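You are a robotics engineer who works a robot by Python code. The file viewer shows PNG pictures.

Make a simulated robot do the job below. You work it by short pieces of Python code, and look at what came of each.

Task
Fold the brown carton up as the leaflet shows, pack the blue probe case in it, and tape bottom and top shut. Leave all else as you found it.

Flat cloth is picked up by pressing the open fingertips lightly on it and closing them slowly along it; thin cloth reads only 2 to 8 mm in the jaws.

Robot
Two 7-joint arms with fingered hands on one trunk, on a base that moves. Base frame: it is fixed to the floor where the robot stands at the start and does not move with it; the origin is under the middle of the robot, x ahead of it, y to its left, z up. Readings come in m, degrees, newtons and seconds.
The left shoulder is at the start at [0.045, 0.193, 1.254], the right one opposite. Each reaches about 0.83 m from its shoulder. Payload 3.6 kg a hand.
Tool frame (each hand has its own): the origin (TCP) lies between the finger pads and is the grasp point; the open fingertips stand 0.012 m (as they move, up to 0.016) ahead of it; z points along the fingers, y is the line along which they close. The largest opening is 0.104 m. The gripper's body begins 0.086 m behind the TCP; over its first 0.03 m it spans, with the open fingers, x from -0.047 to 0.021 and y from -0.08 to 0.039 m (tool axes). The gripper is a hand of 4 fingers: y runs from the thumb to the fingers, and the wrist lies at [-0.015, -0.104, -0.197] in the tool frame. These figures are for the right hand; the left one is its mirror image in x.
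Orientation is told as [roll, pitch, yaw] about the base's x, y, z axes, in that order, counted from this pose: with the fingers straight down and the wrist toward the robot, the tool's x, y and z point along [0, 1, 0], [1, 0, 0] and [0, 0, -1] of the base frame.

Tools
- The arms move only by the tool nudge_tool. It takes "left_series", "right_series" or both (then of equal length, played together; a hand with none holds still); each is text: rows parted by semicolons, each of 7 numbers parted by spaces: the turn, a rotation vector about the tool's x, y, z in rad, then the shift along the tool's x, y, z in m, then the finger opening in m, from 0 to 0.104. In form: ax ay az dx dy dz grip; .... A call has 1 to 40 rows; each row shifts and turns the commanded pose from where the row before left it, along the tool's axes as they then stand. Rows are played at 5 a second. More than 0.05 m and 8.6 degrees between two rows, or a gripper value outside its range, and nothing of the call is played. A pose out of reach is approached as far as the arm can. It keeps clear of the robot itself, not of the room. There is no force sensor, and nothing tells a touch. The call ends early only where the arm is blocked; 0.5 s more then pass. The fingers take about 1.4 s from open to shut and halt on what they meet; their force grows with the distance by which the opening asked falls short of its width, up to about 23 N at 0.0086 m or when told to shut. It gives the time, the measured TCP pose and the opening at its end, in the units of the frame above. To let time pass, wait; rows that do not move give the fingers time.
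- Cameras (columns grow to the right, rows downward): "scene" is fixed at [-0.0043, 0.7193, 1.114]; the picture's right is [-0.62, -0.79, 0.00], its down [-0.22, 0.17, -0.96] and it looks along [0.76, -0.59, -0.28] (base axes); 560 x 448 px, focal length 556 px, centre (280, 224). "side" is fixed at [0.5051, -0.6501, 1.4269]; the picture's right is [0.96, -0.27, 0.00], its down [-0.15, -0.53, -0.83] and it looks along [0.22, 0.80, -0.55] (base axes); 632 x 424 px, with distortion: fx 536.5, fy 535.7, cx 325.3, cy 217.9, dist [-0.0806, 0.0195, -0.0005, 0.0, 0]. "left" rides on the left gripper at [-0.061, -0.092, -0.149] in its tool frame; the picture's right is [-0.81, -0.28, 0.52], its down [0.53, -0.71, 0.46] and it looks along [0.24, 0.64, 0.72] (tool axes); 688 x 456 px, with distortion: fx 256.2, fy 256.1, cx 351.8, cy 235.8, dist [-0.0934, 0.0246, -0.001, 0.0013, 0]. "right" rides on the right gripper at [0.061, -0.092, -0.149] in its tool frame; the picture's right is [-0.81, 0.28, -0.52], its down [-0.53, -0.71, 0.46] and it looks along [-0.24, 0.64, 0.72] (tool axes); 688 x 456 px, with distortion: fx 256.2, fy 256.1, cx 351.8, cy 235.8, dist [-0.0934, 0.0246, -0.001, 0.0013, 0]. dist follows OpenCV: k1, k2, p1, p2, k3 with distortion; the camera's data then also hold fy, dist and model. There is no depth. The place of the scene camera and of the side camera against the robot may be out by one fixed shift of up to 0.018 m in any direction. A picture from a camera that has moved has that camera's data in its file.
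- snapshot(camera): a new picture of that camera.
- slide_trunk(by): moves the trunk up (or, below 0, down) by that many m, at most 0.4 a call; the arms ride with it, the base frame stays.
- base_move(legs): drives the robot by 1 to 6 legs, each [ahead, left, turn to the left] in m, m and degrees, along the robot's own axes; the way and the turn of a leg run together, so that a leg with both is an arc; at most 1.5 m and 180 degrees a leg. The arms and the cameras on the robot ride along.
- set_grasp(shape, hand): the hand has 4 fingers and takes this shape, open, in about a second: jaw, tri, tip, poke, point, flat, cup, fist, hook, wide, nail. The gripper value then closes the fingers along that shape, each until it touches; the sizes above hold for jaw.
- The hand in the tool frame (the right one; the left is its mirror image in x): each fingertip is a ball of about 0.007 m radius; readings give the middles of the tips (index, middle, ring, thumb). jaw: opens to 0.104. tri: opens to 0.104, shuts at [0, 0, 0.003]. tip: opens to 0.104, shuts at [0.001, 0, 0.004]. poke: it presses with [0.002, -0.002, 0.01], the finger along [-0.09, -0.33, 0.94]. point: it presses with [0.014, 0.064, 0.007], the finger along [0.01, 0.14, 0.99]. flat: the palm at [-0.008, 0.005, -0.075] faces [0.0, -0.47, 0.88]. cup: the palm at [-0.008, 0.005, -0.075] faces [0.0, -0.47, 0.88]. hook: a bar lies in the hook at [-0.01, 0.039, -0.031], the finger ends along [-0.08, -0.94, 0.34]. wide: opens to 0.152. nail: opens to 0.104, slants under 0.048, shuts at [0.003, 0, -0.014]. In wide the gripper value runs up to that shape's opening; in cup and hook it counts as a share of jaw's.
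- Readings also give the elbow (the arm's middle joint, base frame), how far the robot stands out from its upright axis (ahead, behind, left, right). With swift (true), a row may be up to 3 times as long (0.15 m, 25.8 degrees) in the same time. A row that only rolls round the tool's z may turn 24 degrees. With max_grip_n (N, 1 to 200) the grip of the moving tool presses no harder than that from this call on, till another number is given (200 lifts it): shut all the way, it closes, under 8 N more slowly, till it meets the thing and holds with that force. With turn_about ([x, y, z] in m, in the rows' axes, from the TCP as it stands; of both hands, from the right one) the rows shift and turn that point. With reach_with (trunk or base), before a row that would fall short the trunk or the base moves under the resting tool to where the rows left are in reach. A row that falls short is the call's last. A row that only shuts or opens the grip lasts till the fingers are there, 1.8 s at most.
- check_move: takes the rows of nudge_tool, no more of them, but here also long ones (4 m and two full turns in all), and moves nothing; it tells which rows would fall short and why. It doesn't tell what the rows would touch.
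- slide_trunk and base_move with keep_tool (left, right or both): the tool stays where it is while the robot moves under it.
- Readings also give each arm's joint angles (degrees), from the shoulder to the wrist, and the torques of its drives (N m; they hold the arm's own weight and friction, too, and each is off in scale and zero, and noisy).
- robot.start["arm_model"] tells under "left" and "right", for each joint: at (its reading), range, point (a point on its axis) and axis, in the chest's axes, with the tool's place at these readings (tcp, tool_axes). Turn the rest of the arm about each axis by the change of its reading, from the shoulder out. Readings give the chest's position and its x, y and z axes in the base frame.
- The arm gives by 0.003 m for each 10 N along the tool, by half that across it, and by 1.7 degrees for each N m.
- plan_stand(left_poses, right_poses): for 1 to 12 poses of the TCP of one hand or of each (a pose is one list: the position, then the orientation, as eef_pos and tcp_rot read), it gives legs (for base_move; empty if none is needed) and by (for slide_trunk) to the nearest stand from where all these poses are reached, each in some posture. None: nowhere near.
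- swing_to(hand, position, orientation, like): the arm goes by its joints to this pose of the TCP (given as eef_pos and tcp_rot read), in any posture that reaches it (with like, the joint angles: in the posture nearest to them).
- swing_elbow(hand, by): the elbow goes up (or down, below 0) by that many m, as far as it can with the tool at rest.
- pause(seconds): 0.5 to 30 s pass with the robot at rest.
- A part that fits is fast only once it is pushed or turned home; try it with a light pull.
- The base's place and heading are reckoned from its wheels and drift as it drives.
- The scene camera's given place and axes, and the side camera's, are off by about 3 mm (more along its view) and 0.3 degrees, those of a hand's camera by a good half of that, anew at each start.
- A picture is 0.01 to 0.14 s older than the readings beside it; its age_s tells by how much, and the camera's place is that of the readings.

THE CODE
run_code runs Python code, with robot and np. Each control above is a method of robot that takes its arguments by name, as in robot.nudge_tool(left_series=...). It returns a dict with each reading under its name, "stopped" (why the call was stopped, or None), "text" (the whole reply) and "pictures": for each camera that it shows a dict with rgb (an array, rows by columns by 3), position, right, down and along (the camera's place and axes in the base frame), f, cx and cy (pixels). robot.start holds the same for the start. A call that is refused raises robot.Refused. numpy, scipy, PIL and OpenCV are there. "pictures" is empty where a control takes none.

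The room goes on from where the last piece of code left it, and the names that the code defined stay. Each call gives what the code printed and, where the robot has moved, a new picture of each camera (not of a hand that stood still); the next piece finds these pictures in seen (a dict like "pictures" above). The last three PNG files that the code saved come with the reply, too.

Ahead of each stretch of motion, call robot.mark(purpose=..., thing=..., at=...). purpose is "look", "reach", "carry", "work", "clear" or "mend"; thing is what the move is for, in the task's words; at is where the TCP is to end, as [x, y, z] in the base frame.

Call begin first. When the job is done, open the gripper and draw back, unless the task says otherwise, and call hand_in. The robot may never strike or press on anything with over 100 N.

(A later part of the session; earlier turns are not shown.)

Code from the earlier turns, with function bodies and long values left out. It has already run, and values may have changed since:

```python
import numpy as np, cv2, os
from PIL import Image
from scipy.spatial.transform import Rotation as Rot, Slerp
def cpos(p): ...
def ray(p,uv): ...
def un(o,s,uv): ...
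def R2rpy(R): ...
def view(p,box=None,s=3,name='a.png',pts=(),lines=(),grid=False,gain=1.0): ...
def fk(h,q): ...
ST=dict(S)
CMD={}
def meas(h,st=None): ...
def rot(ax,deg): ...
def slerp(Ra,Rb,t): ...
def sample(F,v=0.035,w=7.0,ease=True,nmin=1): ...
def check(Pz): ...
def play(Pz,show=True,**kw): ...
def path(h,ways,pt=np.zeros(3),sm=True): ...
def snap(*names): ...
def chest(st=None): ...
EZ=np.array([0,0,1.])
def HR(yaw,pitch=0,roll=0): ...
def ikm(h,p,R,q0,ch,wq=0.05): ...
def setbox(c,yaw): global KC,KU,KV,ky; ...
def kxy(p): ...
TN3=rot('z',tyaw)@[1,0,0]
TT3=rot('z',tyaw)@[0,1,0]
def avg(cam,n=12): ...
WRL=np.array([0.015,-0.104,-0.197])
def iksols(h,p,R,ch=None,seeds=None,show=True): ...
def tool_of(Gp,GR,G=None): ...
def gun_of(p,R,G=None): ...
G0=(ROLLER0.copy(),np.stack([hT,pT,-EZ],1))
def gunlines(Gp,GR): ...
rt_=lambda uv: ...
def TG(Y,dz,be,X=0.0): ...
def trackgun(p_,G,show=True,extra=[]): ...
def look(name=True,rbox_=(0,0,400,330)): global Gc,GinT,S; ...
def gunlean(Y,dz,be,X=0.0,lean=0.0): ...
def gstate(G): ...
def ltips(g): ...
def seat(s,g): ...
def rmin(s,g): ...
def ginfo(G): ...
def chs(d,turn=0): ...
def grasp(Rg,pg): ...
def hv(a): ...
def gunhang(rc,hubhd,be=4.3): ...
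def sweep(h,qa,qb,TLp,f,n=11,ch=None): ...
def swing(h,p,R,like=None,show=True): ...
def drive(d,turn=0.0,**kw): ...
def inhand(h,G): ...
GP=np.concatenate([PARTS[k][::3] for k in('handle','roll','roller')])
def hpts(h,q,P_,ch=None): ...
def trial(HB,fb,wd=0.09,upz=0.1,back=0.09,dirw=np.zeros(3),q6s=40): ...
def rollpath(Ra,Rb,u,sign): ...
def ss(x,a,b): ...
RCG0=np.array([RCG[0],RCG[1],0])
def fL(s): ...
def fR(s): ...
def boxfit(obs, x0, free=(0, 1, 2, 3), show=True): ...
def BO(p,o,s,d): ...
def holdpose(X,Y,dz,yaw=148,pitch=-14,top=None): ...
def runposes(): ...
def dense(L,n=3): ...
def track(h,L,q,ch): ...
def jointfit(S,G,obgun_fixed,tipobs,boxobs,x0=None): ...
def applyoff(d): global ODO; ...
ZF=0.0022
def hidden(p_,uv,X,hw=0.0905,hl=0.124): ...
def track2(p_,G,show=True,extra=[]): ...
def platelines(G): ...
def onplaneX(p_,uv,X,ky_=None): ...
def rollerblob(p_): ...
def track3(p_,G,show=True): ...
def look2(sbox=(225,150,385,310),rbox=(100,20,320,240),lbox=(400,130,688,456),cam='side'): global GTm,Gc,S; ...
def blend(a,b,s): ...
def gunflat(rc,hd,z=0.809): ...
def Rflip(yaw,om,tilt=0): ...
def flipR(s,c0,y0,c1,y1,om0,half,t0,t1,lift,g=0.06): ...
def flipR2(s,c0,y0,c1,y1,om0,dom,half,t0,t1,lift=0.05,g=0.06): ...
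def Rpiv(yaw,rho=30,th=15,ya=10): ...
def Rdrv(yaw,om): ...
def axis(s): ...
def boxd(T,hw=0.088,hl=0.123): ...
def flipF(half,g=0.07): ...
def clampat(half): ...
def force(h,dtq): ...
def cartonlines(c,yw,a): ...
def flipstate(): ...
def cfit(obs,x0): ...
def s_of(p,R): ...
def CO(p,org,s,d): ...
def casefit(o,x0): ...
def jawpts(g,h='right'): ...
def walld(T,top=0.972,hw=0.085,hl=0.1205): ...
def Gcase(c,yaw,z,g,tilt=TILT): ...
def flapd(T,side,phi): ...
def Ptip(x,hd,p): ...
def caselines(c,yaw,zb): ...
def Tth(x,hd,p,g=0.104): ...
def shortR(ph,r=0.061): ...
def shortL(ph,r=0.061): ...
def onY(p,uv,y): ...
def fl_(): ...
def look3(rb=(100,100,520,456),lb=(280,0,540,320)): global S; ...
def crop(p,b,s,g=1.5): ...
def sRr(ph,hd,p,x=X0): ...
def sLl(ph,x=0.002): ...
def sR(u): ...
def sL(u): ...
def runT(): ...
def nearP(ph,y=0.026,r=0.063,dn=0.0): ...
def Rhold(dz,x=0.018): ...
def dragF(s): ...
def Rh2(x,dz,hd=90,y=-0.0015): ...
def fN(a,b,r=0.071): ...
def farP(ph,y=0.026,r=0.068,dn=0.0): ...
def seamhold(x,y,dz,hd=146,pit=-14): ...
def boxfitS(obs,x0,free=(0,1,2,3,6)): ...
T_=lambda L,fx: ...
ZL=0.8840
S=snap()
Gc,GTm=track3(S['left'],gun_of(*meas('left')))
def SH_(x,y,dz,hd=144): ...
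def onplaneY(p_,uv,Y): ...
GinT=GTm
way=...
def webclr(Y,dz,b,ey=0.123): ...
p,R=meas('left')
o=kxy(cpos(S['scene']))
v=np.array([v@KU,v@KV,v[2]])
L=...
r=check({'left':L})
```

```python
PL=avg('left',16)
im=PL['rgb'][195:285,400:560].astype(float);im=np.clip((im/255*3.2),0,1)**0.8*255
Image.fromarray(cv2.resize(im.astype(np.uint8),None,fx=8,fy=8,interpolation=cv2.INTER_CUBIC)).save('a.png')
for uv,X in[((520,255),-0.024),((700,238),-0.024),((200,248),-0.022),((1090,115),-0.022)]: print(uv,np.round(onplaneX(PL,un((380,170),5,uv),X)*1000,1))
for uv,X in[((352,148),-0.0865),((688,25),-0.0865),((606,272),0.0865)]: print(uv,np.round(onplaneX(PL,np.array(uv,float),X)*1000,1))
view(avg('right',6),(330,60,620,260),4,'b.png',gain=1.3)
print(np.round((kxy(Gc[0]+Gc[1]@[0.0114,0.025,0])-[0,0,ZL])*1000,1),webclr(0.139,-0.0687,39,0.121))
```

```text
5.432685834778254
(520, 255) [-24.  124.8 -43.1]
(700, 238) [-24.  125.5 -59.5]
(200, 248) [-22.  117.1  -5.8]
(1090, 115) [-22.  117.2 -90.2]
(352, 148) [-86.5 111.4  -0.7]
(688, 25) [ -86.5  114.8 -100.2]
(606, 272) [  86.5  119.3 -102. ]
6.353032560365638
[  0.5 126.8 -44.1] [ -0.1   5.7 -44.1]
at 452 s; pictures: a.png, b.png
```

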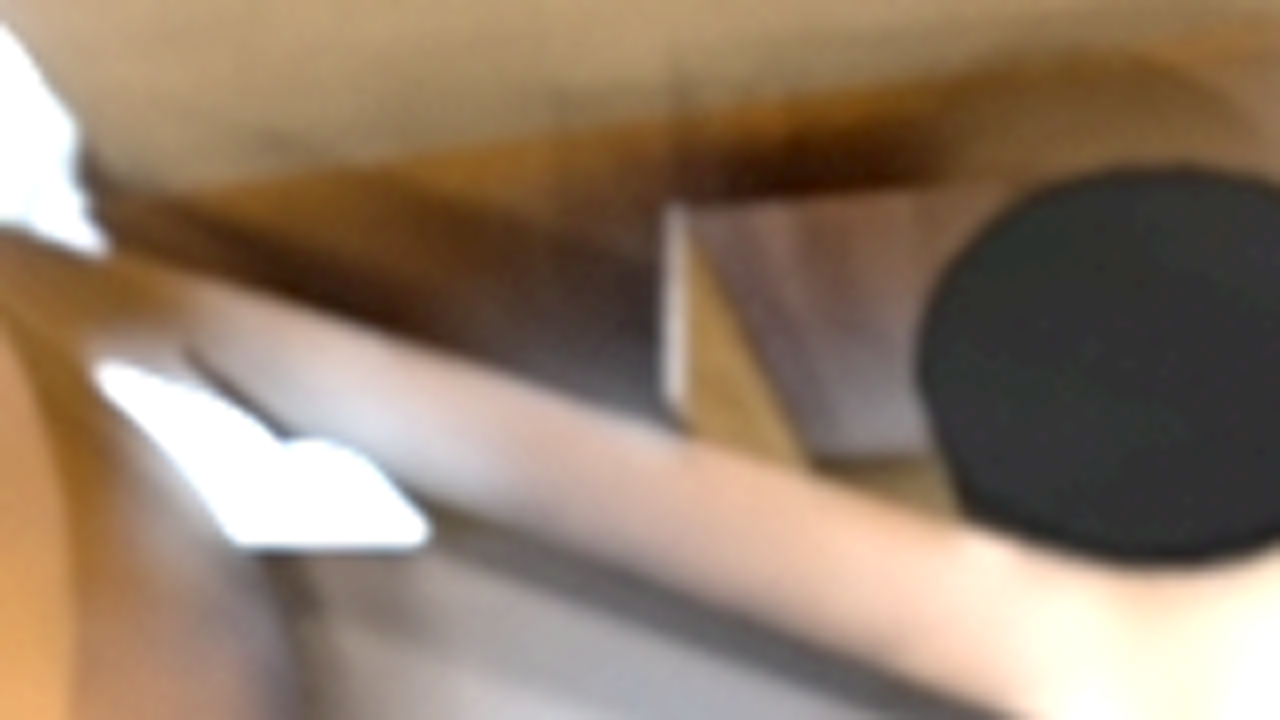

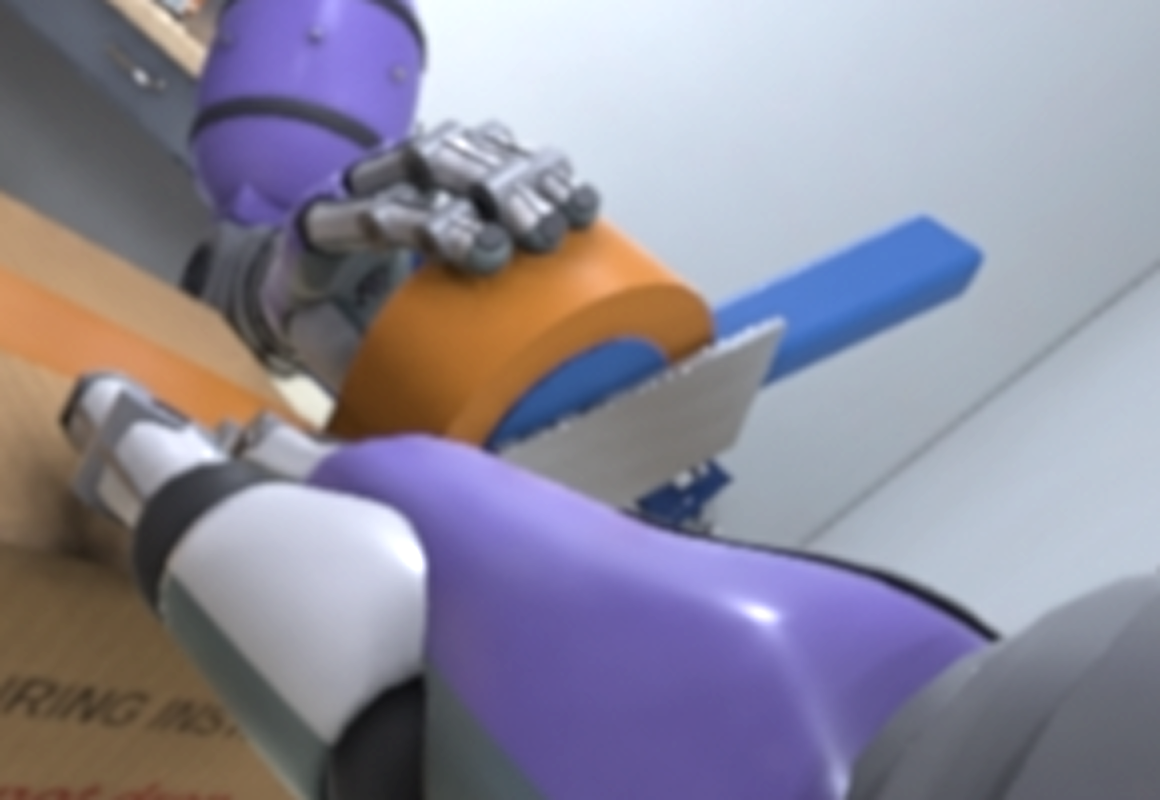

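```python
G0x=gunflat((0.397,0.557),-56.8);print(np.round(G0[0],4),np.round(G0x[0],4),np.round(G0[0]+G0[1]@RCG0,4))
print('GT',np.round(GinT[0],4),np.round(np.degrees(Rot.from_matrix(GinT[1]).as_rotvec()),1),'GTm',np.round(GTm[0],4),np.round(np.degrees(Rot.from_matrix(GTm[1]).as_rotvec()),1))
pk,Rk=tool_of(*G0x,G=GTm);print(np.round(pk,3),np.round(R2rpy(Rk),1),np.round(pk+Rk@WRL,3))
print(robot.plan_stand(left_poses=[[*map(float,pk),*map(float,R2rpy(Rk))],[*map(float,pk+EZ*0.1),*map(float,R2rpy(Rk))]])['text'])
for dt,turn in[(0.22,0),(0.22,-24),(0.3,-10),(0.3,-24),(0.38,0),(0.38,-10),(0.38,-24)]:
    ch=chs(TT3*dt,turn);sh=ch[0]+ch[1]@[0.02,0.1926,0]
    print(dt,turn,'d %.3f'%np.linalg.norm(pk+Rk@WRL-sh),end='');iksols('left',pk,Rk,ch)
view(S['side'],(0,0,330,424),3,'a.png',gain=1.8);view(S['scene'],(250,150,560,448),3,'b.png',gain=1.8)
```

```text
[0.3928 0.6755 0.809 ] [0.3913 0.6773 0.809 ] [0.3985 0.5551 0.809 ]
GT [-0.1017 -0.0568 -0.0023] [ 0.9 -6.3 -2.2] GTm [-0.1086 -0.047  -0.003 ] [ 1.6 -7.2 -6.1]
[0.399 0.56  0.821] [   7.3   -1.2 -153. ] [0.491 0.618 1.016]
legs: [[0.15, 0.15, 0.0]]
by: -0.1
0.22 0 d 0.605  wrist [0.491 0.618 1.016] | [85, 14, -90, 12, 90, -105, 168] [86, 15, -91, 14, -88, 105, -11]
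0.22 -24 d 0.545  wrist [0.491 0.618 1.016] | [66, 63, -72, 62, 97, -99, -171] [70, 63, -79, 62, -80, 98, 9]
0.3 -10 d 0.555  wrist [0.491 0.618 1.016] | [81, 38, -87, 57, 99, -100, -162] [84, 38, -92, 57, -78, 99, 18]
0.3 -24 d 0.519  wrist [0.491 0.618 1.016] | [67, 60, -72, 72, 99, -98, -157] [69, 60, -76, 72, -80, 96, 23]
0.38 0 d 0.575  wrist [0.491 0.618 1.016] | [85, 15, -92, 46, 100, -101, -159] [86, 15, -96, 46, -77, 99, 21]
0.38 -10 d 0.544  wrist [0.491 0.618 1.016] | [81, 33, -87, 62, 100, -98, -151] [82, 33, -89, 62, -79, 98, 29]
0.38 -24 d 0.505  wrist [0.491 0.618 1.016] | [68, 53, -72, 77, 98, -96, -146] [69, 53, -74, 77, -81, 96, 34]
at 452 s; pictures: scene, side, a.png, b.png
```

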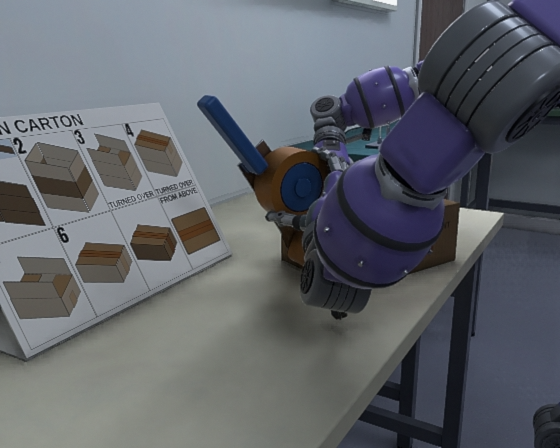

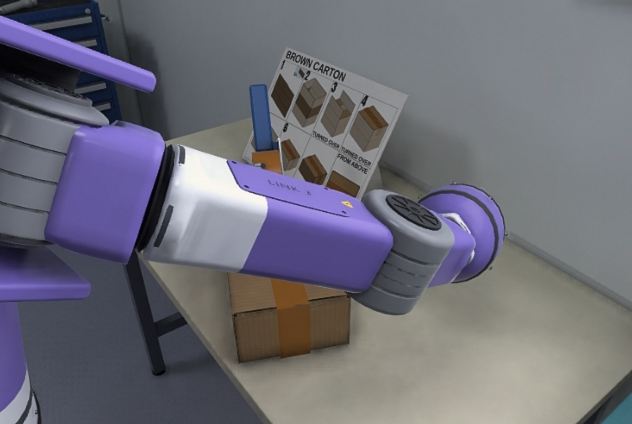

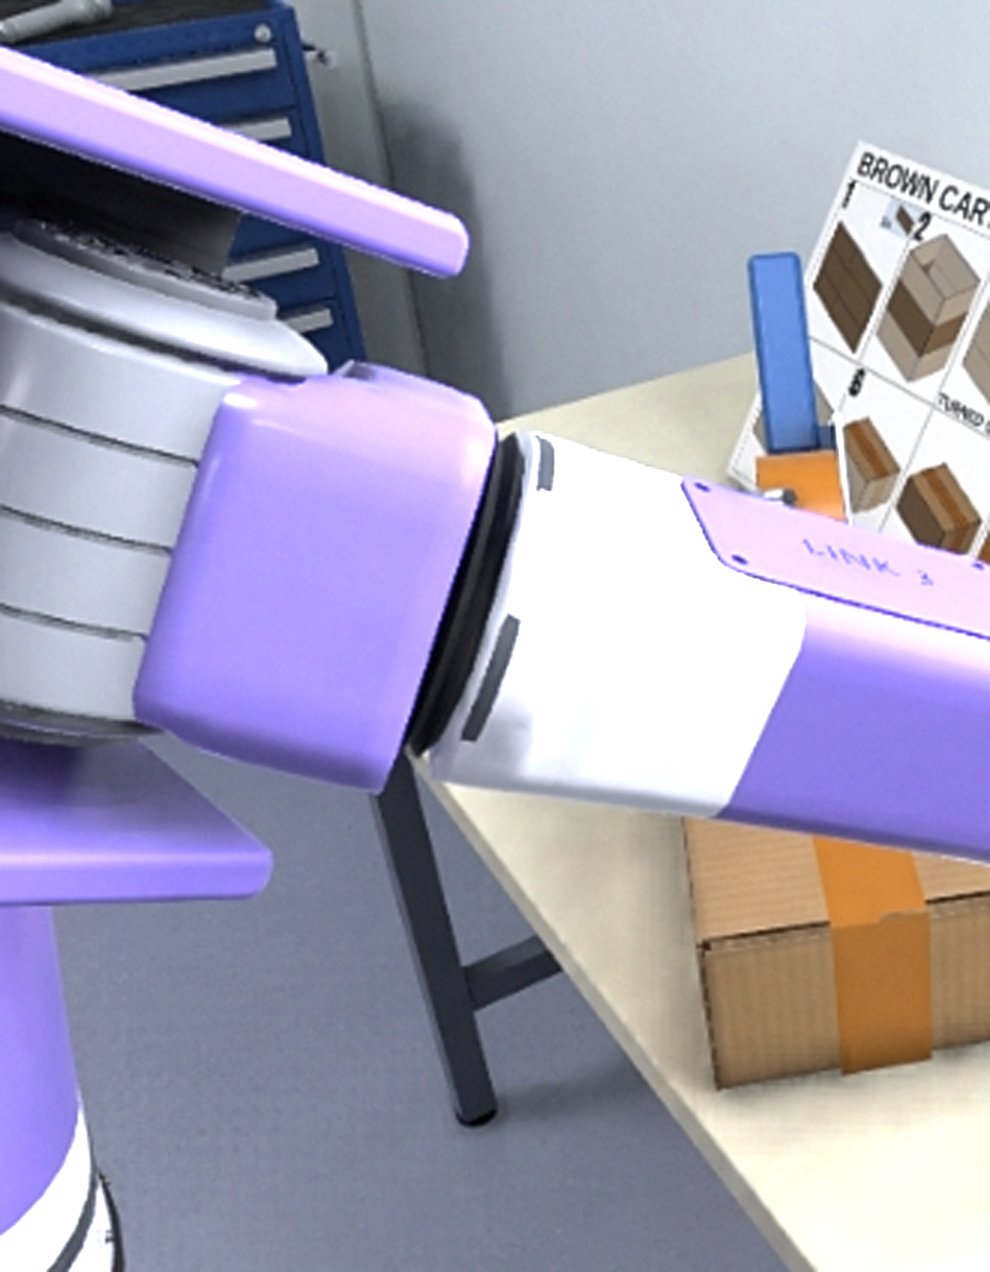

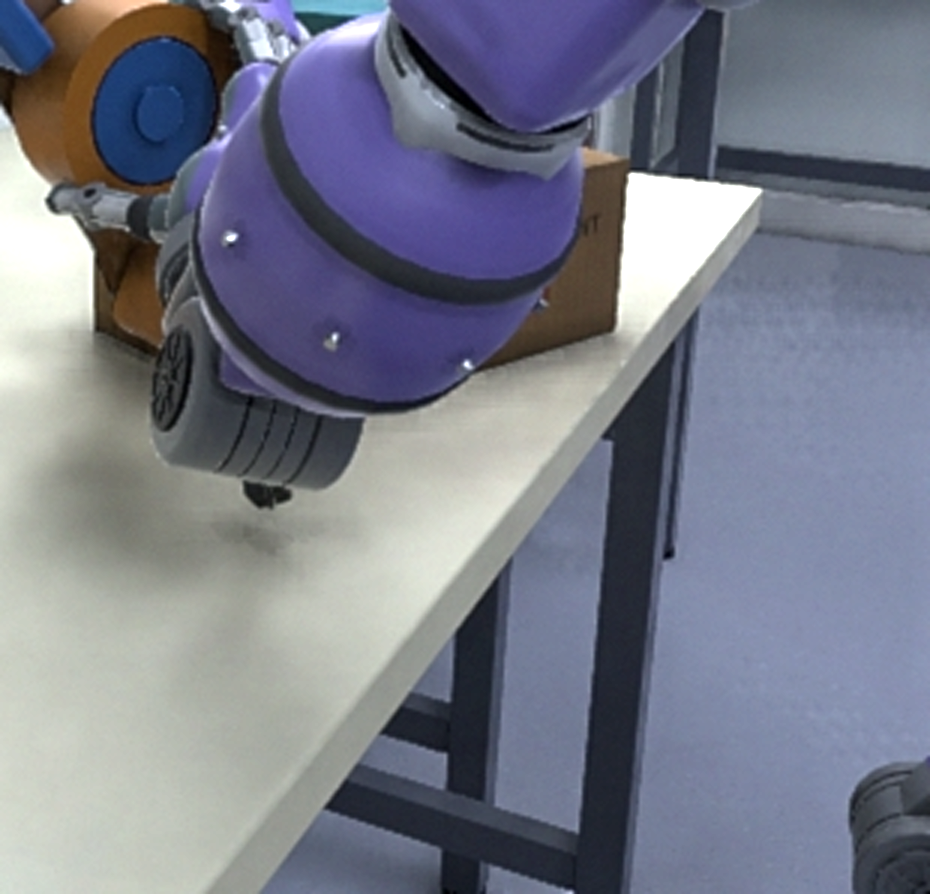

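```python
pL,RL,_=CMD['left']
L=[(pL+KV*a+EZ*b,RL,0.0) for a,b in[(0.006,0.001),(0.017,0.005),(0.030,0.014),(0.040,0.026)]]
r=check({'left':L})
if 'every row' in r['text']:
    robot.mark(purpose='carry',thing='tape gun',at=[float(v) for v in L[-1][0]])
    play({'left':L});look2(sbox=(180,200,420,400),rbox=None,lbox=(344,60,688,400));fl_()
    view(S['scene'],(240,130,480,340),4,'b.png',gain=1.7)
```

```text
4 rows; check: every row is in reach
left fingertips at the last pose, as now bent (base frame): [[0.616, 0.192, 0.985], [0.619, 0.203, 0.998], [0.614, 0.214, 1.01], [0.624, 0.29, 0.921]]
t 453.3
left [0.6202 0.2459 0.9565] [ 96.6 -33.  -93.9] err mm [ 0.9 -0.8  1.6] deg [-0.2  0.2 -0.1] gap 0.1003 q [78.8, 40.8, -115.8, 64.4, -128.7, -81.2, 137.2]
right [0.7439 0.0037 0.8414] [ -0.6 -15.9 140.6] err mm [-1.3  0.7  6.1] deg [1.7 1.1 0.4] gap 0.0 q [76.6, 32.4, -75.2, 46.6, -53.3, 78.7, 71.7]
track 52 22 res 0.27 roller in hand [-101.5  -55.2   -4. ] roll [4.3 0.7 9.8] [ 1.2 -6.9 -2.7] | roller k [  0.7 189.4 -42.5] axis [-0.004 -0.015] beta 35.8
cmd roller k [  2. 192. -45.] tqL [15.26, 3.53, 7.04, 0.9, 0.65, -1.64, -0.09] tqR [13.12, 1.44, 0.72, 0.91, -1.46, -1.41, 0.22]
left F [ 2.3 13.9  3.8] [[-0.006, 0.145, 0.104], [-0.004, 0.154, 0.118], [-0.009, 0.167, 0.131], [-0.004, 0.247, 0.047]]
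right F [  1.7   1.5 -11.3] [[0.053, 0.004, 0.013], [0.058, 0.029, 0.011], [0.079, 0.041, 0.013], [0.072, -0.047, 0.022]]
at 453 s; pictures: scene, left, side, a.png, b.png
```

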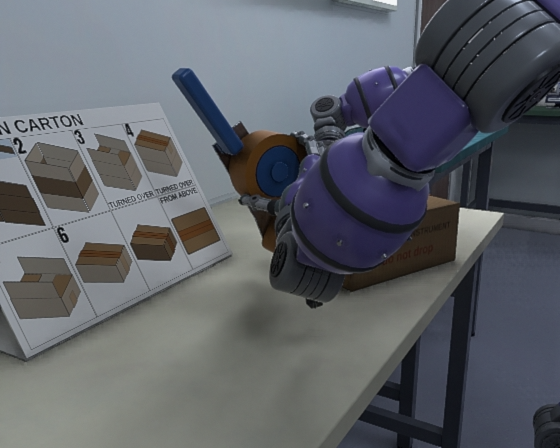

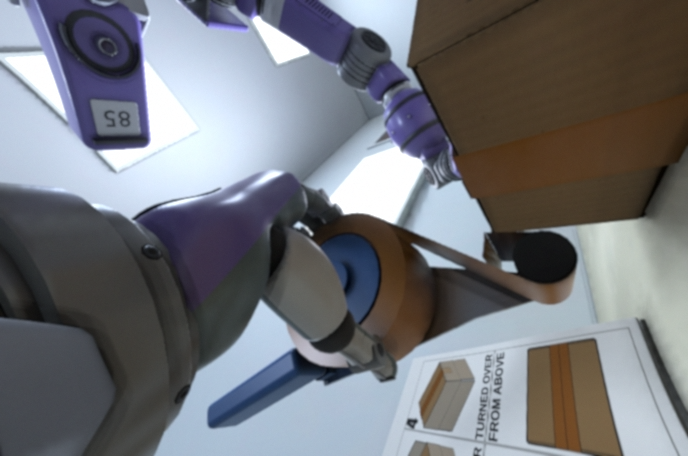

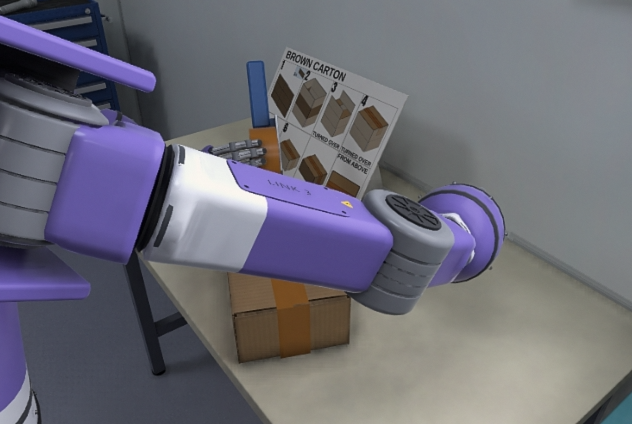

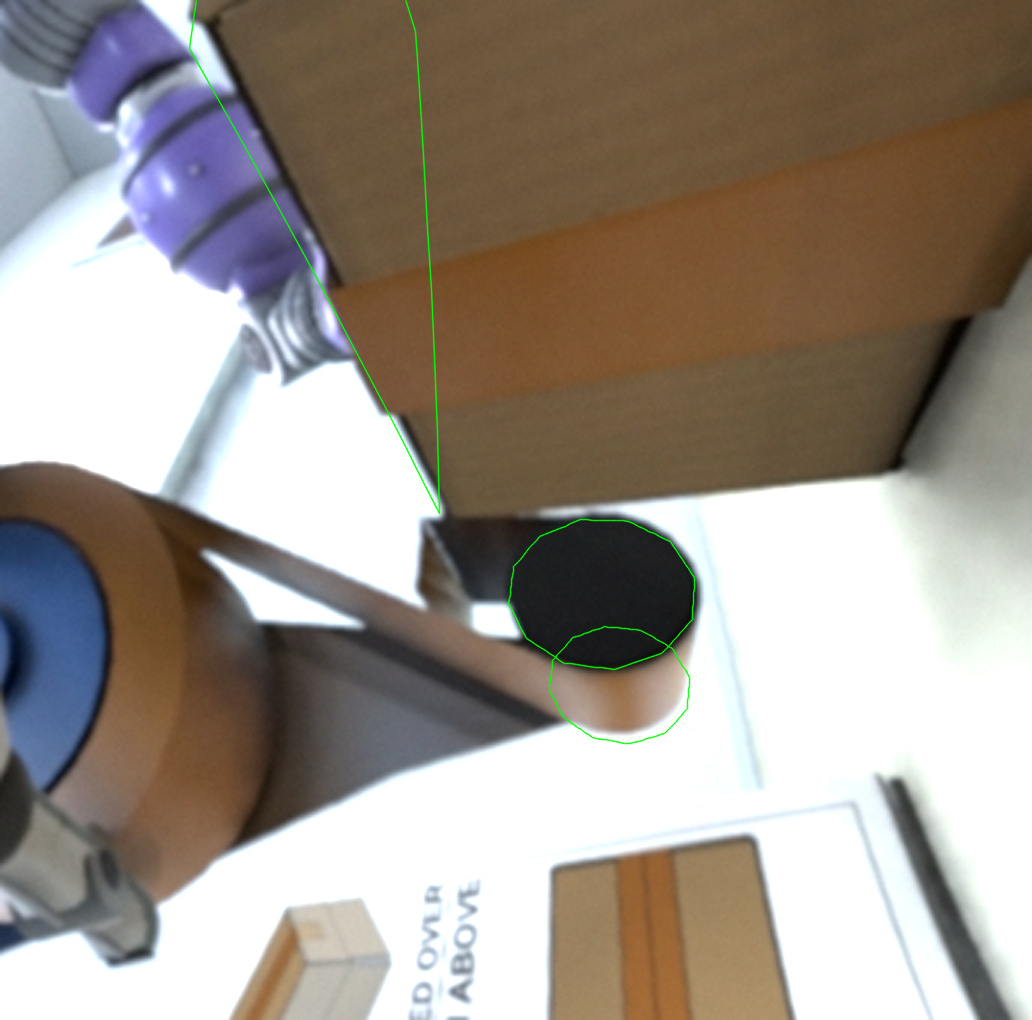

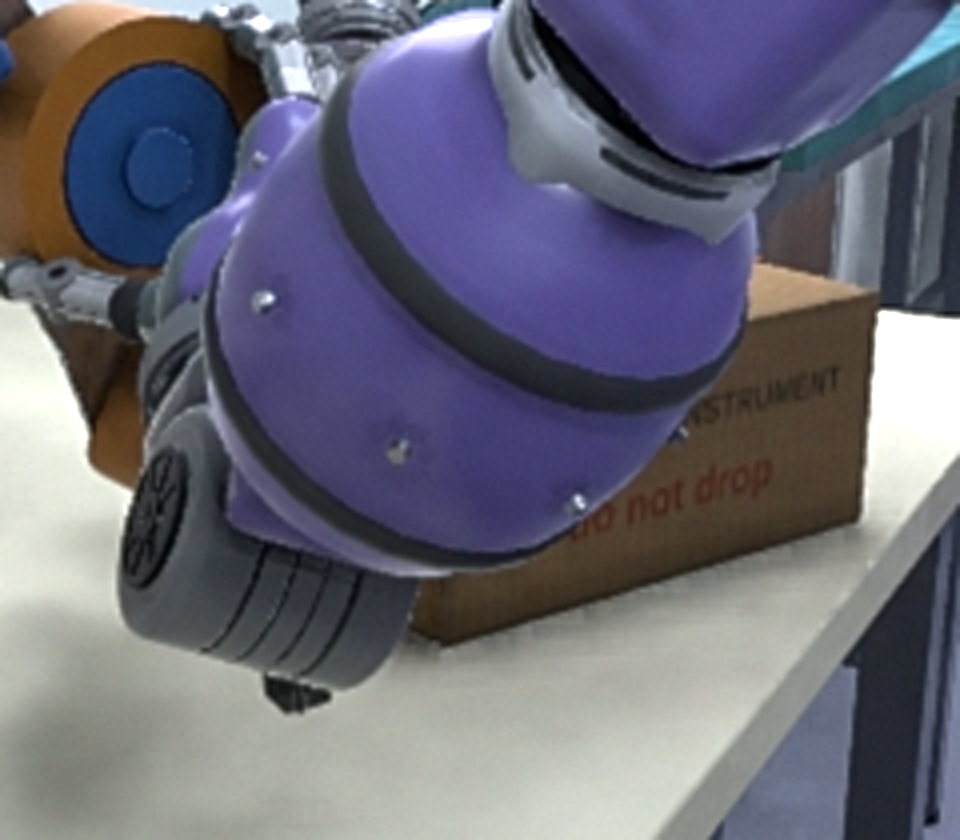

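```python
GinT=GTm
GA=np.concatenate([GP,[[hh,pp,zz] for hh in np.arange(0.17,0.294,0.012) for pp in(0.026,0.046) for zz in(-0.015,0.015)]])
pk,Rk=tool_of(*gunflat((0.3985,0.555),-56.8));print(np.round(pk,3),np.round(R2rpy(Rk),1))
DD,TURN=TT3*0.24,-24
chN=chs(DD,TURN);sol=iksols('left',pk+EZ*0.10,Rk,chN);qT=[q for q,_ in sol if q[5]>0][0]
def fkw(h,q,ch=None):
    c,C=ch or chest();a,b,pts=fk(h,q);return c+C@a,C@b,pts@C.T+c
pT,RT,_=fkw('left',qT);print('hover in old stand',np.round(pT,3),np.round(R2rpy(RT),1))
def clr(Ps):
    o=[]
    for p,R in Ps:
        G=gun_of(p,R);X=G[0]+GA@G[1].T;K=np.array([kxy(x) for x in X[::3]]);d=np.maximum(np.abs(K-[0,0,0.832])-[0.087,0.123,0.053],0)
        n=X@TN3;t=X@TT3;lf=np.sqrt(np.maximum(0.80-n,0)**2+np.maximum(X[:,2]-1.045,0)**2+np.maximum(t-0.305,0)**2)
        c,C=chest();Xc=(X-c)@C
        o.append([X[:,2].min(),np.linalg.norm(d,axis=1).min(),lf.min(),np.hypot(Xc[:,0],Xc[:,1]).min(),*p])
    return np.round(o,3)
pL,RL,_=CMD['left'];qL=np.array(ST['left_joint angles'])
for p1,dp in[(np.array([0.56,0.29,1.04]),10),(np.array([0.52,0.28,1.02]),25)]:
    R1=rot('y',dp)@RL
    Q,em=track('left',sample({'left':path('left',[(p1,R1,0.0)])})['left'],qL,chest());print(np.round(Q[-1]),round(em,1))
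    print(clr([fkw('left',Q[-1]+(qT-Q[-1])*s)[:2] for s in np.linspace(0,1,9)]))
```

```text
[0.397 0.56  0.818] [   6.9   -1.  -149.6]
  wrist [0.485 0.622 1.114] | [82, 73, -81, 79, 107, -104, -157] [87, 73, -88, 79, -71, 103, 22]
hover in old stand [0.271 0.396 0.918] [   6.9   -1.  -125.6]
[  96.   64. -121.   89. -136.  -67.  149.] 0.0
[[0.909 0.101 0.112 0.505 0.56  0.29  1.04 ]
 [0.873 0.182 0.068 0.605 0.582 0.373 1.002]
 [0.847 0.242 0.042 0.684 0.569 0.449 0.961]
 [0.835 0.284 0.012 0.729 0.529 0.502 0.923]
 [0.829 0.309 0.    0.737 0.474 0.527 0.89 ]
 [0.807 0.316 0.026 0.713 0.414 0.521 0.868]
 [0.804 0.31  0.084 0.665 0.359 0.491 0.863]
 [0.829 0.227 0.166 0.6   0.311 0.446 0.879]
 [0.883 0.159 0.257 0.534 0.271 0.396 0.918]]
[ 105.   73. -127.  101. -145.  -52.  160.] 0.0
[[0.891 0.094 0.112 0.484 0.52  0.28  1.02 ]
 [0.862 0.171 0.086 0.585 0.539 0.369 0.987]
 [0.847 0.238 0.058 0.663 0.524 0.447 0.955]
 [0.845 0.284 0.024 0.709 0.484 0.501 0.924]
 [0.837 0.316 0.023 0.72  0.433 0.526 0.897]
 [0.818 0.329 0.052 0.701 0.38  0.521 0.879]
 [0.814 0.315 0.105 0.658 0.334 0.492 0.873]
 [0.834 0.231 0.178 0.597 0.298 0.447 0.885]
 [0.883 0.159 0.257 0.534 0.271 0.396 0.918]]
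at 453 s; pictures: none, as the robot has not moved
```

```python
RT0=RT.copy();pT0=pT.copy()
def mk(pm,sm,zT=0.93,extra=None):
    Rm=slerp(RL,RT0,sm)
    if extra is not None: Rm=Rot.from_rotvec(np.radians(extra)).as_matrix()@Rm
    w0=(pL+np.array([-0.015,0.02,0.04]),slerp(RL,RT0,0.06),0.0)
    return path('left',[w0,(np.array(pm),Rm,0.0),(np.array([pT0[0],pT0[1],zT]),RT0,0.0)])
for pm,sm in[((0.46,0.34,0.99),0.5),((0.46,0.40,0.99),0.5),((0.44,0.34,0.96),0.55),((0.46,0.34,1.03),0.55)]:
    Pz=sample({'left':mk(pm,sm)},v=0.025,w=6);Q,em=track('left',Pz['left'],qL,chest());c_=clr([x[:2] for x in Pz['left']])
    print(pm,len(Q),'err',round(em,1),'min|q6|',np.abs(Q[:,5]).min().round(),'maxstep',np.abs(np.diff(Q,axis=0)).max().round(),'end',np.round(Q[-1]),c_[:,:4].min(0));print(np.round(Q[::4]).astype(int).tolist())
    r=check({'left':Pz['left']+[(pT0-EZ*0.1,RT0,0.0)]})
```

```text
(0.46, 0.34, 0.99) 20 err 215.7 min|q6| 74.0 maxstep 28.0 end [  73.   47. -147.    2. -164. -115.  157.] [0.838 0.063 0.063 0.51 ]
[[81, 43, -117, 67, -130, -80, 138], [100, 56, -128, 76, -148, -74, 155], [118, 57, -147, 72, -164, -80, 168], [94, 39, -147, 16, -164, -115, 172], [79, 41, -147, 2, -164, -115, 165]]
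21 rows; check: left hand would fall short: row 9, 10, 11, 12, 13, 14, 15, 16, 17, 18, 19, 20, 21 (row 9: joint 3, 5 at its end (1 is at the shoulder); short by 0.007 m and 2.0 degrees; another posture of the arm reaches the last pose; with reach_with the robot looks for a place from which the rows are in reach)
left fingertips at the last pose, as now bent (base frame): [[0.23, 0.352, 0.82], [0.245, 0.342, 0.818], [0.26, 0.335, 0.823], [0.306, 0.443, 0.818]]
(0.46, 0.4, 0.99) 20 err 215.7 min|q6| 76.0 maxstep 16.0 end [  73.   47. -147.    2. -164. -115.  157.] [0.838 0.063 0.063 0.529]
[[81, 43, -117, 67, -130, -80, 138], [99, 55, -128, 70, -148, -78, 157], [112, 54, -143, 57, -164, -89, 170], [94, 40, -147, 13, -164, -115, 172], [80, 42, -147, 2, -164, -115, 164]]
21 rows; check: left hand would fall short: row 10, 11, 12, 13, 14, 15, 16, 17, 18, 19, 20, 21 (row 10: joint 3, 5 at its end (1 is at the shoulder); short by 0.011 m and 3.0 degrees; another posture of the arm reaches the last pose; with reach_with the robot looks for a place from which the rows are in reach)
left fingertips at the last pose, as now bent (base frame): [[0.23, 0.352, 0.82], [0.244, 0.342, 0.818], [0.259, 0.335, 0.823], [0.305, 0.443, 0.818]]
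(0.44, 0.34, 0.96) 20 err 215.7 min|q6| 74.0 maxstep 24.0 end [  73.   47. -147.    2. -164. -115.  157.] [0.838 0.063 0.063 0.511]
[[81, 43, -117, 67, -130, -80, 138], [99, 56, -128, 75, -148, -74, 154], [116, 57, -147, 72, -164, -78, 165], [91, 38, -147, 14, -164, -115, 170], [78, 41, -147, 2, -164, -115, 164]]
21 rows; check: left hand would fall short: row 9, 10, 11, 12, 13, 14, 15, 16, 17, 18, 19, 20, 21 (row 9: joint 3, 5 at its end (1 is at the shoulder); short by 0.004 m and 1.0 degrees; another posture of the arm reaches the last pose; with reach_with the robot looks for a place from which the rows are in reach)
left fingertips at the last pose, as now bent (base frame): [[0.23, 0.351, 0.82], [0.244, 0.342, 0.818], [0.259, 0.335, 0.823], [0.305, 0.442, 0.818]]
(0.46, 0.34, 1.03) 20 err 215.7 min|q6| 72.0 maxstep 24.0 end [  73.   47. -147.    2. -164. -115.  157.] [0.838 0.063 0.063 0.501]
[[81, 43, -117, 67, -130, -80, 138], [103, 57, -129, 78, -149, -72, 157], [122, 56, -147, 72, -164, -81, 172], [97, 40, -147, 19, -164, -115, 172], [80, 41, -147, 2, -164, -115, 166]]
21 rows; check: left hand would fall short: row 9, 10, 11, 12, 13, 14, 15, 16, 17, 18, 19, 20, 21 (row 9: joint 3, 5, 7 at its end (1 is at the shoulder); short by 0.015 m and 5.0 degrees; another posture of the arm reaches the last pose; with reach_with the robot looks for a place from which the rows are in reach)
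left fingertips at the last pose, as now bent (base frame): [[0.23, 0.352, 0.82], [0.244, 0.342, 0.818], [0.259, 0.335, 0.823], [0.305, 0.443, 0.818]]
at 453 s; pictures: scene, side
```

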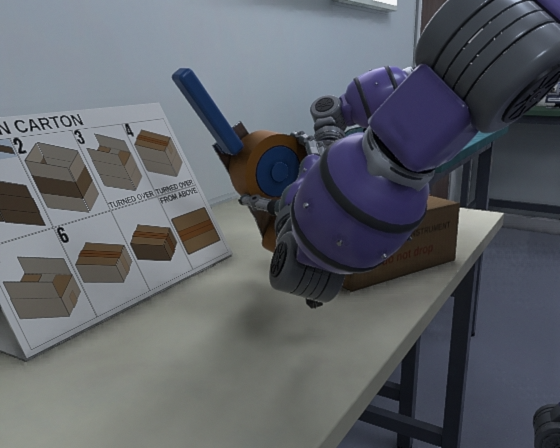

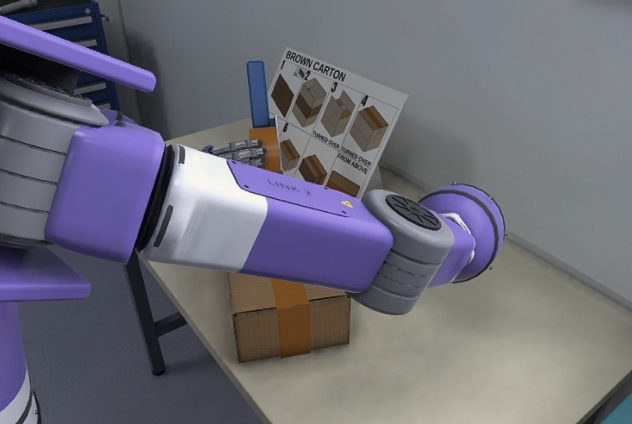

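```python
res=[]
for p1,dp,dy in[((0.50,0.26,1.05),15,0),((0.47,0.26,1.06),20,0),((0.47,0.32,1.05),20,20),((0.44,0.34,1.05),25,30),((0.42,0.38,1.04),30,45),((0.45,0.36,1.08),15,30)]:
    R1=rot('z',dy)@rot('y',dp)@RL
    Pz=sample({'left':path('left',[(pL+np.array([-0.015,0.012,0.04]),RL,0.0),(np.array(p1),R1,0.0)])});Q,em=track('left',Pz['left'],qL,chest())
    for pe in[(0.27,0.40,0.98),(0.25,0.36,0.98),(0.27,0.40,1.02)]:
        qe,e,_=ikm('left',np.array(pe),RT0,qT,chest(),wq=0.05)
        c_=clr([fkw('left',Q[-1]+(qe-Q[-1])*s)[:2] for s in np.linspace(0,1,13)])
        print(p1,dp,dy,np.round(Q[-1]).astype(int).tolist(),round(em,1),pe,np.round(qe).astype(int).tolist(),round(e,1),c_[:,:4].min(0),'tcp zmin',c_[:,6].min())
```

```text
(0.5, 0.26, 1.05) 15 0 [100, 78, -123, 106, -143, -58, 151] 0.0 (0.27, 0.4, 0.98) [104, 76, -99, 82, -67, 108, 25] 0.1 [0.85  0.084 0.031 0.447] tcp zmin 0.911
(0.5, 0.26, 1.05) 15 0 [100, 78, -123, 106, -143, -58, 151] 0.0 (0.25, 0.36, 0.98) [97, 83, -91, 96, -67, 106, 31] 0.1 [0.851 0.084 0.048 0.447] tcp zmin 0.911
(0.5, 0.26, 1.05) 15 0 [100, 78, -123, 106, -143, -58, 151] 0.0 (0.27, 0.4, 1.02) [111, 77, -100, 84, -66, 114, 27] 0.1 [0.876 0.084 0.027 0.447] tcp zmin 0.936
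(0.47, 0.26, 1.06) 20 0 [103, 86, -122, 111, -152, -53, 161] 0.0 (0.27, 0.4, 0.98) [104, 76, -99, 82, -67, 108, 25] 0.1 [0.861 0.112 0.054 0.43 ] tcp zmin 0.921
(0.47, 0.26, 1.06) 20 0 [103, 86, -122, 111, -152, -53, 161] 0.0 (0.25, 0.36, 0.98) [97, 83, -91, 96, -67, 106, 31] 0.1 [0.862 0.112 0.068 0.43 ] tcp zmin 0.922
(0.47, 0.26, 1.06) 20 0 [103, 86, -122, 111, -152, -53, 161] 0.0 (0.27, 0.4, 1.02) [111, 77, -100, 84, -66, 114, 27] 0.1 [0.885 0.112 0.058 0.43 ] tcp zmin 0.946
(0.47, 0.32, 1.05) 20 20 [95, 89, -117, 114, -129, -45, 140] 0.0 (0.27, 0.4, 0.98) [104, 76, -99, 82, -67, 108, 25] 0.1 [0.847 0.146 0.07  0.491] tcp zmin 0.907
(0.47, 0.32, 1.05) 20 20 [95, 89, -117, 114, -129, -45, 140] 0.0 (0.25, 0.36, 0.98) [97, 83, -91, 96, -67, 106, 31] 0.1 [0.852 0.146 0.084 0.484] tcp zmin 0.911
(0.47, 0.32, 1.05) 20 20 [95, 89, -117, 114, -129, -45, 140] 0.0 (0.27, 0.4, 1.02) [111, 77, -100, 84, -66, 114, 27] 0.1 [0.864 0.146 0.067 0.491] tcp zmin 0.927
(0.44, 0.34, 1.05) 25 30 [93, 97, -114, 121, -119, -38, 133] 0.0 (0.27, 0.4, 0.98) [104, 76, -99, 82, -67, 108, 25] 0.1 [0.846 0.177 0.098 0.5  ] tcp zmin 0.905
(0.44, 0.34, 1.05) 25 30 [93, 97, -114, 121, -119, -38, 133] 0.0 (0.25, 0.36, 0.98) [97, 83, -91, 96, -67, 106, 31] 0.1 [0.854 0.164 0.112 0.484] tcp zmin 0.912
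(0.44, 0.34, 1.05) 25 30 [93, 97, -114, 121, -119, -38, 133] 0.0 (0.27, 0.4, 1.02) [111, 77, -100, 84, -66, 114, 27] 0.1 [0.861 0.177 0.095 0.5  ] tcp zmin 0.924
(0.42, 0.38, 1.04) 30 45 [91, 99, -113, 125, -91, -35, 111] 0.0 (0.27, 0.4, 0.98) [104, 76, -99, 82, -67, 108, 25] 0.1 [0.846 0.178 0.107 0.524] tcp zmin 0.904
(0.42, 0.38, 1.04) 30 45 [91, 99, -113, 125, -91, -35, 111] 0.0 (0.25, 0.36, 0.98) [97, 83, -91, 96, -67, 106, 31] 0.1 [0.852 0.162 0.121 0.484] tcp zmin 0.914
(0.42, 0.38, 1.04) 30 45 [91, 99, -113, 125, -91, -35, 111] 0.0 (0.27, 0.4, 1.02) [111, 77, -100, 84, -66, 114, 27] 0.1 [0.855 0.198 0.103 0.516] tcp zmin 0.923
(0.45, 0.36, 1.08) 15 30 [93, 94, -114, 116, -119, -47, 131] 0.0 (0.27, 0.4, 0.98) [104, 76, -99, 82, -67, 108, 25] 0.1 [0.852 0.178 0.08  0.512] tcp zmin 0.91
(0.45, 0.36, 1.08) 15 30 [93, 94, -114, 116, -119, -47, 131] 0.0 (0.25, 0.36, 0.98) [97, 83, -91, 96, -67, 106, 31] 0.1 [0.859 0.164 0.096 0.484] tcp zmin 0.916
(0.45, 0.36, 1.08) 15 30 [93, 94, -114, 116, -119, -47, 131] 0.0 (0.27, 0.4, 1.02) [111, 77, -100, 84, -66, 114, 27] 0.1 [0.872 0.197 0.076 0.512] tcp zmin 0.931
at 453 s; pictures: none, as the robot has not moved
```

```python
R1=rot('z',30)@rot('y',25)@RL;p1=np.array([0.44,0.34,1.05])
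FL=path('left',[(pL+np.array([-0.025,0.018,0.04]),slerp(RL,R1,0.12),0.0),(p1,R1,0.0)])
pr_,Rr_,_=CMD['right'];RE=HR(105,-12)
FR=path('right',[(pr_+np.array([0.002,-0.004,0.04]),Rr_,0.104),(np.array([0.745,-0.10,0.93]),slerp(Rr_,RE,0.45),0.104),(np.array([0.72,-0.22,0.97]),RE,0.104)])
Pz=sample({'left':FL,'right':FR},v=0.025,w=5)
Q,em=track('right',Pz['right'],np.array(ST['right_joint angles']),chest());print(np.round(Q[::3]).astype(int).tolist(),np.round(Q[-1]),em)
print(clr([x[:2] for x in Pz['left']])[:,:4].min(0))
r=check(Pz)
if 'every row' in r['text']:
    robot.mark(purpose='carry',thing='tape gun',at=[0.397,0.56,0.82])
    play(Pz);S=snap();Gc,GTm=track3(S['left'],gun_of(*meas('left')))
    view(S['side'],(200,200,400,380),5,'a.png',gain=1.4);view(S['scene'],(260,170,480,310),5,'b.png',gain=1.7)
```

```text
[[77, 34, -76, 51, -55, 77, 75], [78, 49, -75, 71, -54, 71, 86], [75, 65, -73, 88, -51, 63, 93], [72, 82, -73, 101, -46, 55, 96], [70, 95, -75, 109, -40, 48, 93]] [ 70.  95. -75. 109. -40.  48.  93.] 0.0028917742973539108
[0.835 0.059 0.065 0.5  ]
13 rows; check: every row is in reach
left fingertips at the last pose, as now bent (base frame): [[0.474, 0.297, 1.077], [0.477, 0.31, 1.089], [0.472, 0.321, 1.102], [0.408, 0.378, 1.023]]
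right fingertips at the last pose, as now bent (base frame): [[0.685, -0.137, 1.014], [0.705, -0.121, 1.012], [0.728, -0.123, 1.014], [0.669, -0.187, 1.028]]
t 456.9
left [0.4401 0.34   1.0525] [ 67.3 -31.2 -48.5] err mm [0.1 0.  2.5] deg [-0.2 -0.1 -0.4] gap 0.1008 q [92.0, 96.8, -113.2, 121.1, -119.6, -37.7, 134.3]
right [ 0.7201 -0.2193  0.9704] [  0.2 -11.9 105.2] err mm [0.1 0.7 0.4] deg [-0.1  0.2  0.2] gap 0.096 q [66.8, 94.6, -72.0, 108.7, -39.5, 48.6, 93.3]
track 51 20 res 0.33 roller in hand [-104.   -53.9   -4.4] roll [ 1.9  1.4 11. ] [ 1.1 -7.7 -3.1] | roller k [-221.2  250.    59.9] axis [ 0.427 -0.442] beta 44.9
at 457 s; pictures: scene, right, left, side, a.png, b.png
```

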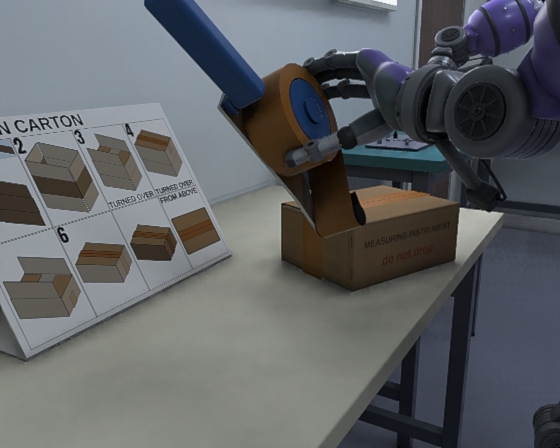

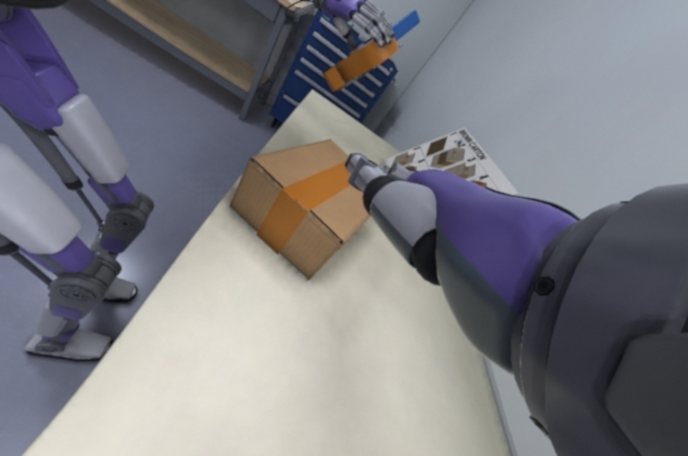

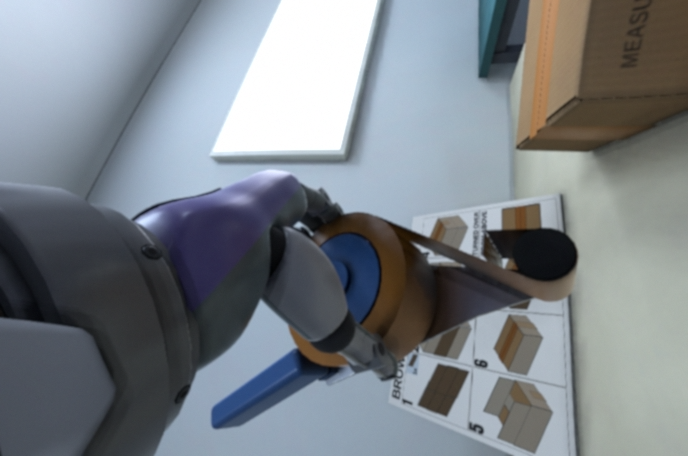

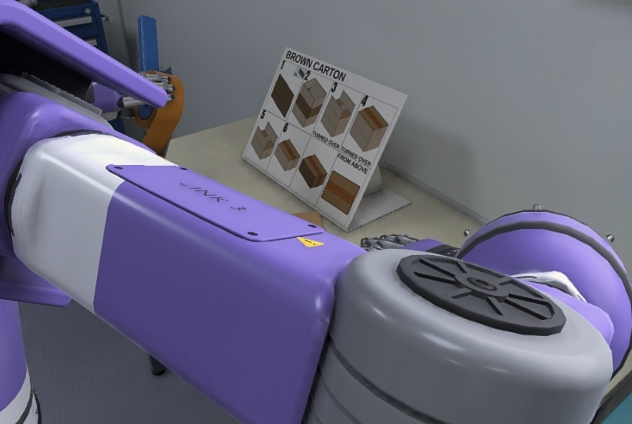

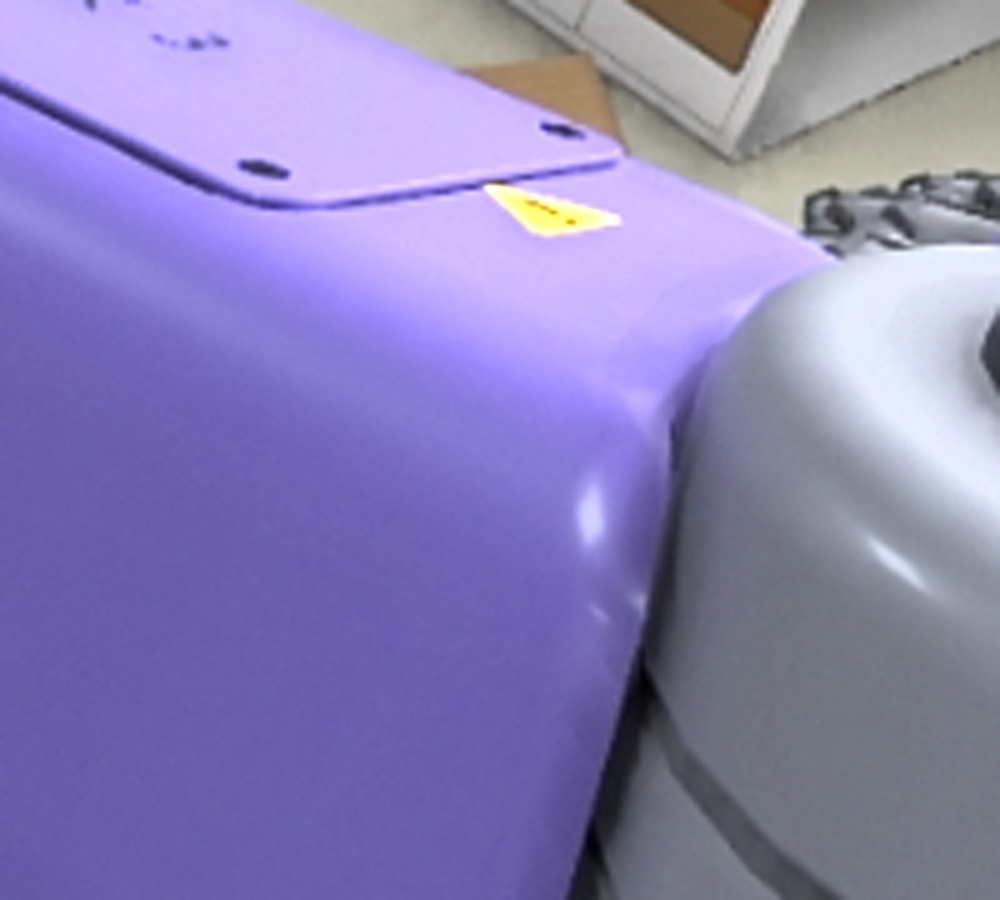

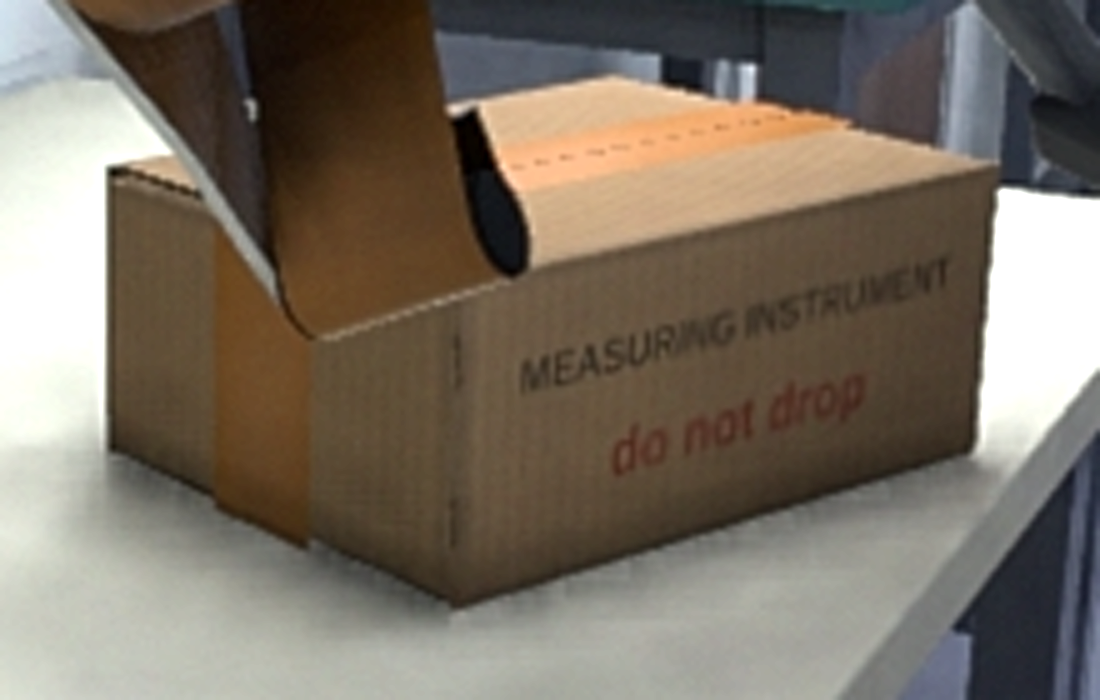

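```python
qL=np.array(ST['left_joint angles']);pe=np.array([0.265,0.385,0.96])
qe,e,_=ikm('left',pe,RT0,np.array([88,78,-85,88,-70,102,26.]),chest(),wq=0.05);print(np.round(qe),e)
c_=clr([fkw('left',qL+(qe-qL)*s)[:2] for s in np.linspace(0,1,13)]);print(c_[:,:4].min(0),c_[:,6].min())
if c_[:,0].min()>0.825 and c_[:,2].min()>0.07:
    robot.mark(purpose='carry',thing='tape gun',at=[0.397,0.56,0.82])
    swing('left',pe,RT0,like=qe);S=snap();Gc,GTm=track3(S['left'],gun_of(*meas('left')));print(ST['robot x, y, heading'],ST['chest position'])
```

```text
[ 98.  78. -94.  86. -68. 106.  26.] 0.06095297482958961
[0.84  0.163 0.103 0.499] 0.898
Traceback (most recent call last):
  File "code363", line 6, in <module>
    swing('left',pe,RT0,like=qe);S=snap();Gc,GTm=track3(S['left'],gun_of(*meas('left')));print(ST['robot x, y, heading'],ST['chest position'])
    ~~~~~^^^^^^^^^^^^^^^^^^^^^^^
  File "code212", line 5, in swing
    r=robot.swing_to(hand=h,position=[float(x) for x in p],orientation=[float(x) for x in R2rpy(R)],**kw)
Refused: it found no way there; nothing moved
at 457 s; pictures: scene, side
```

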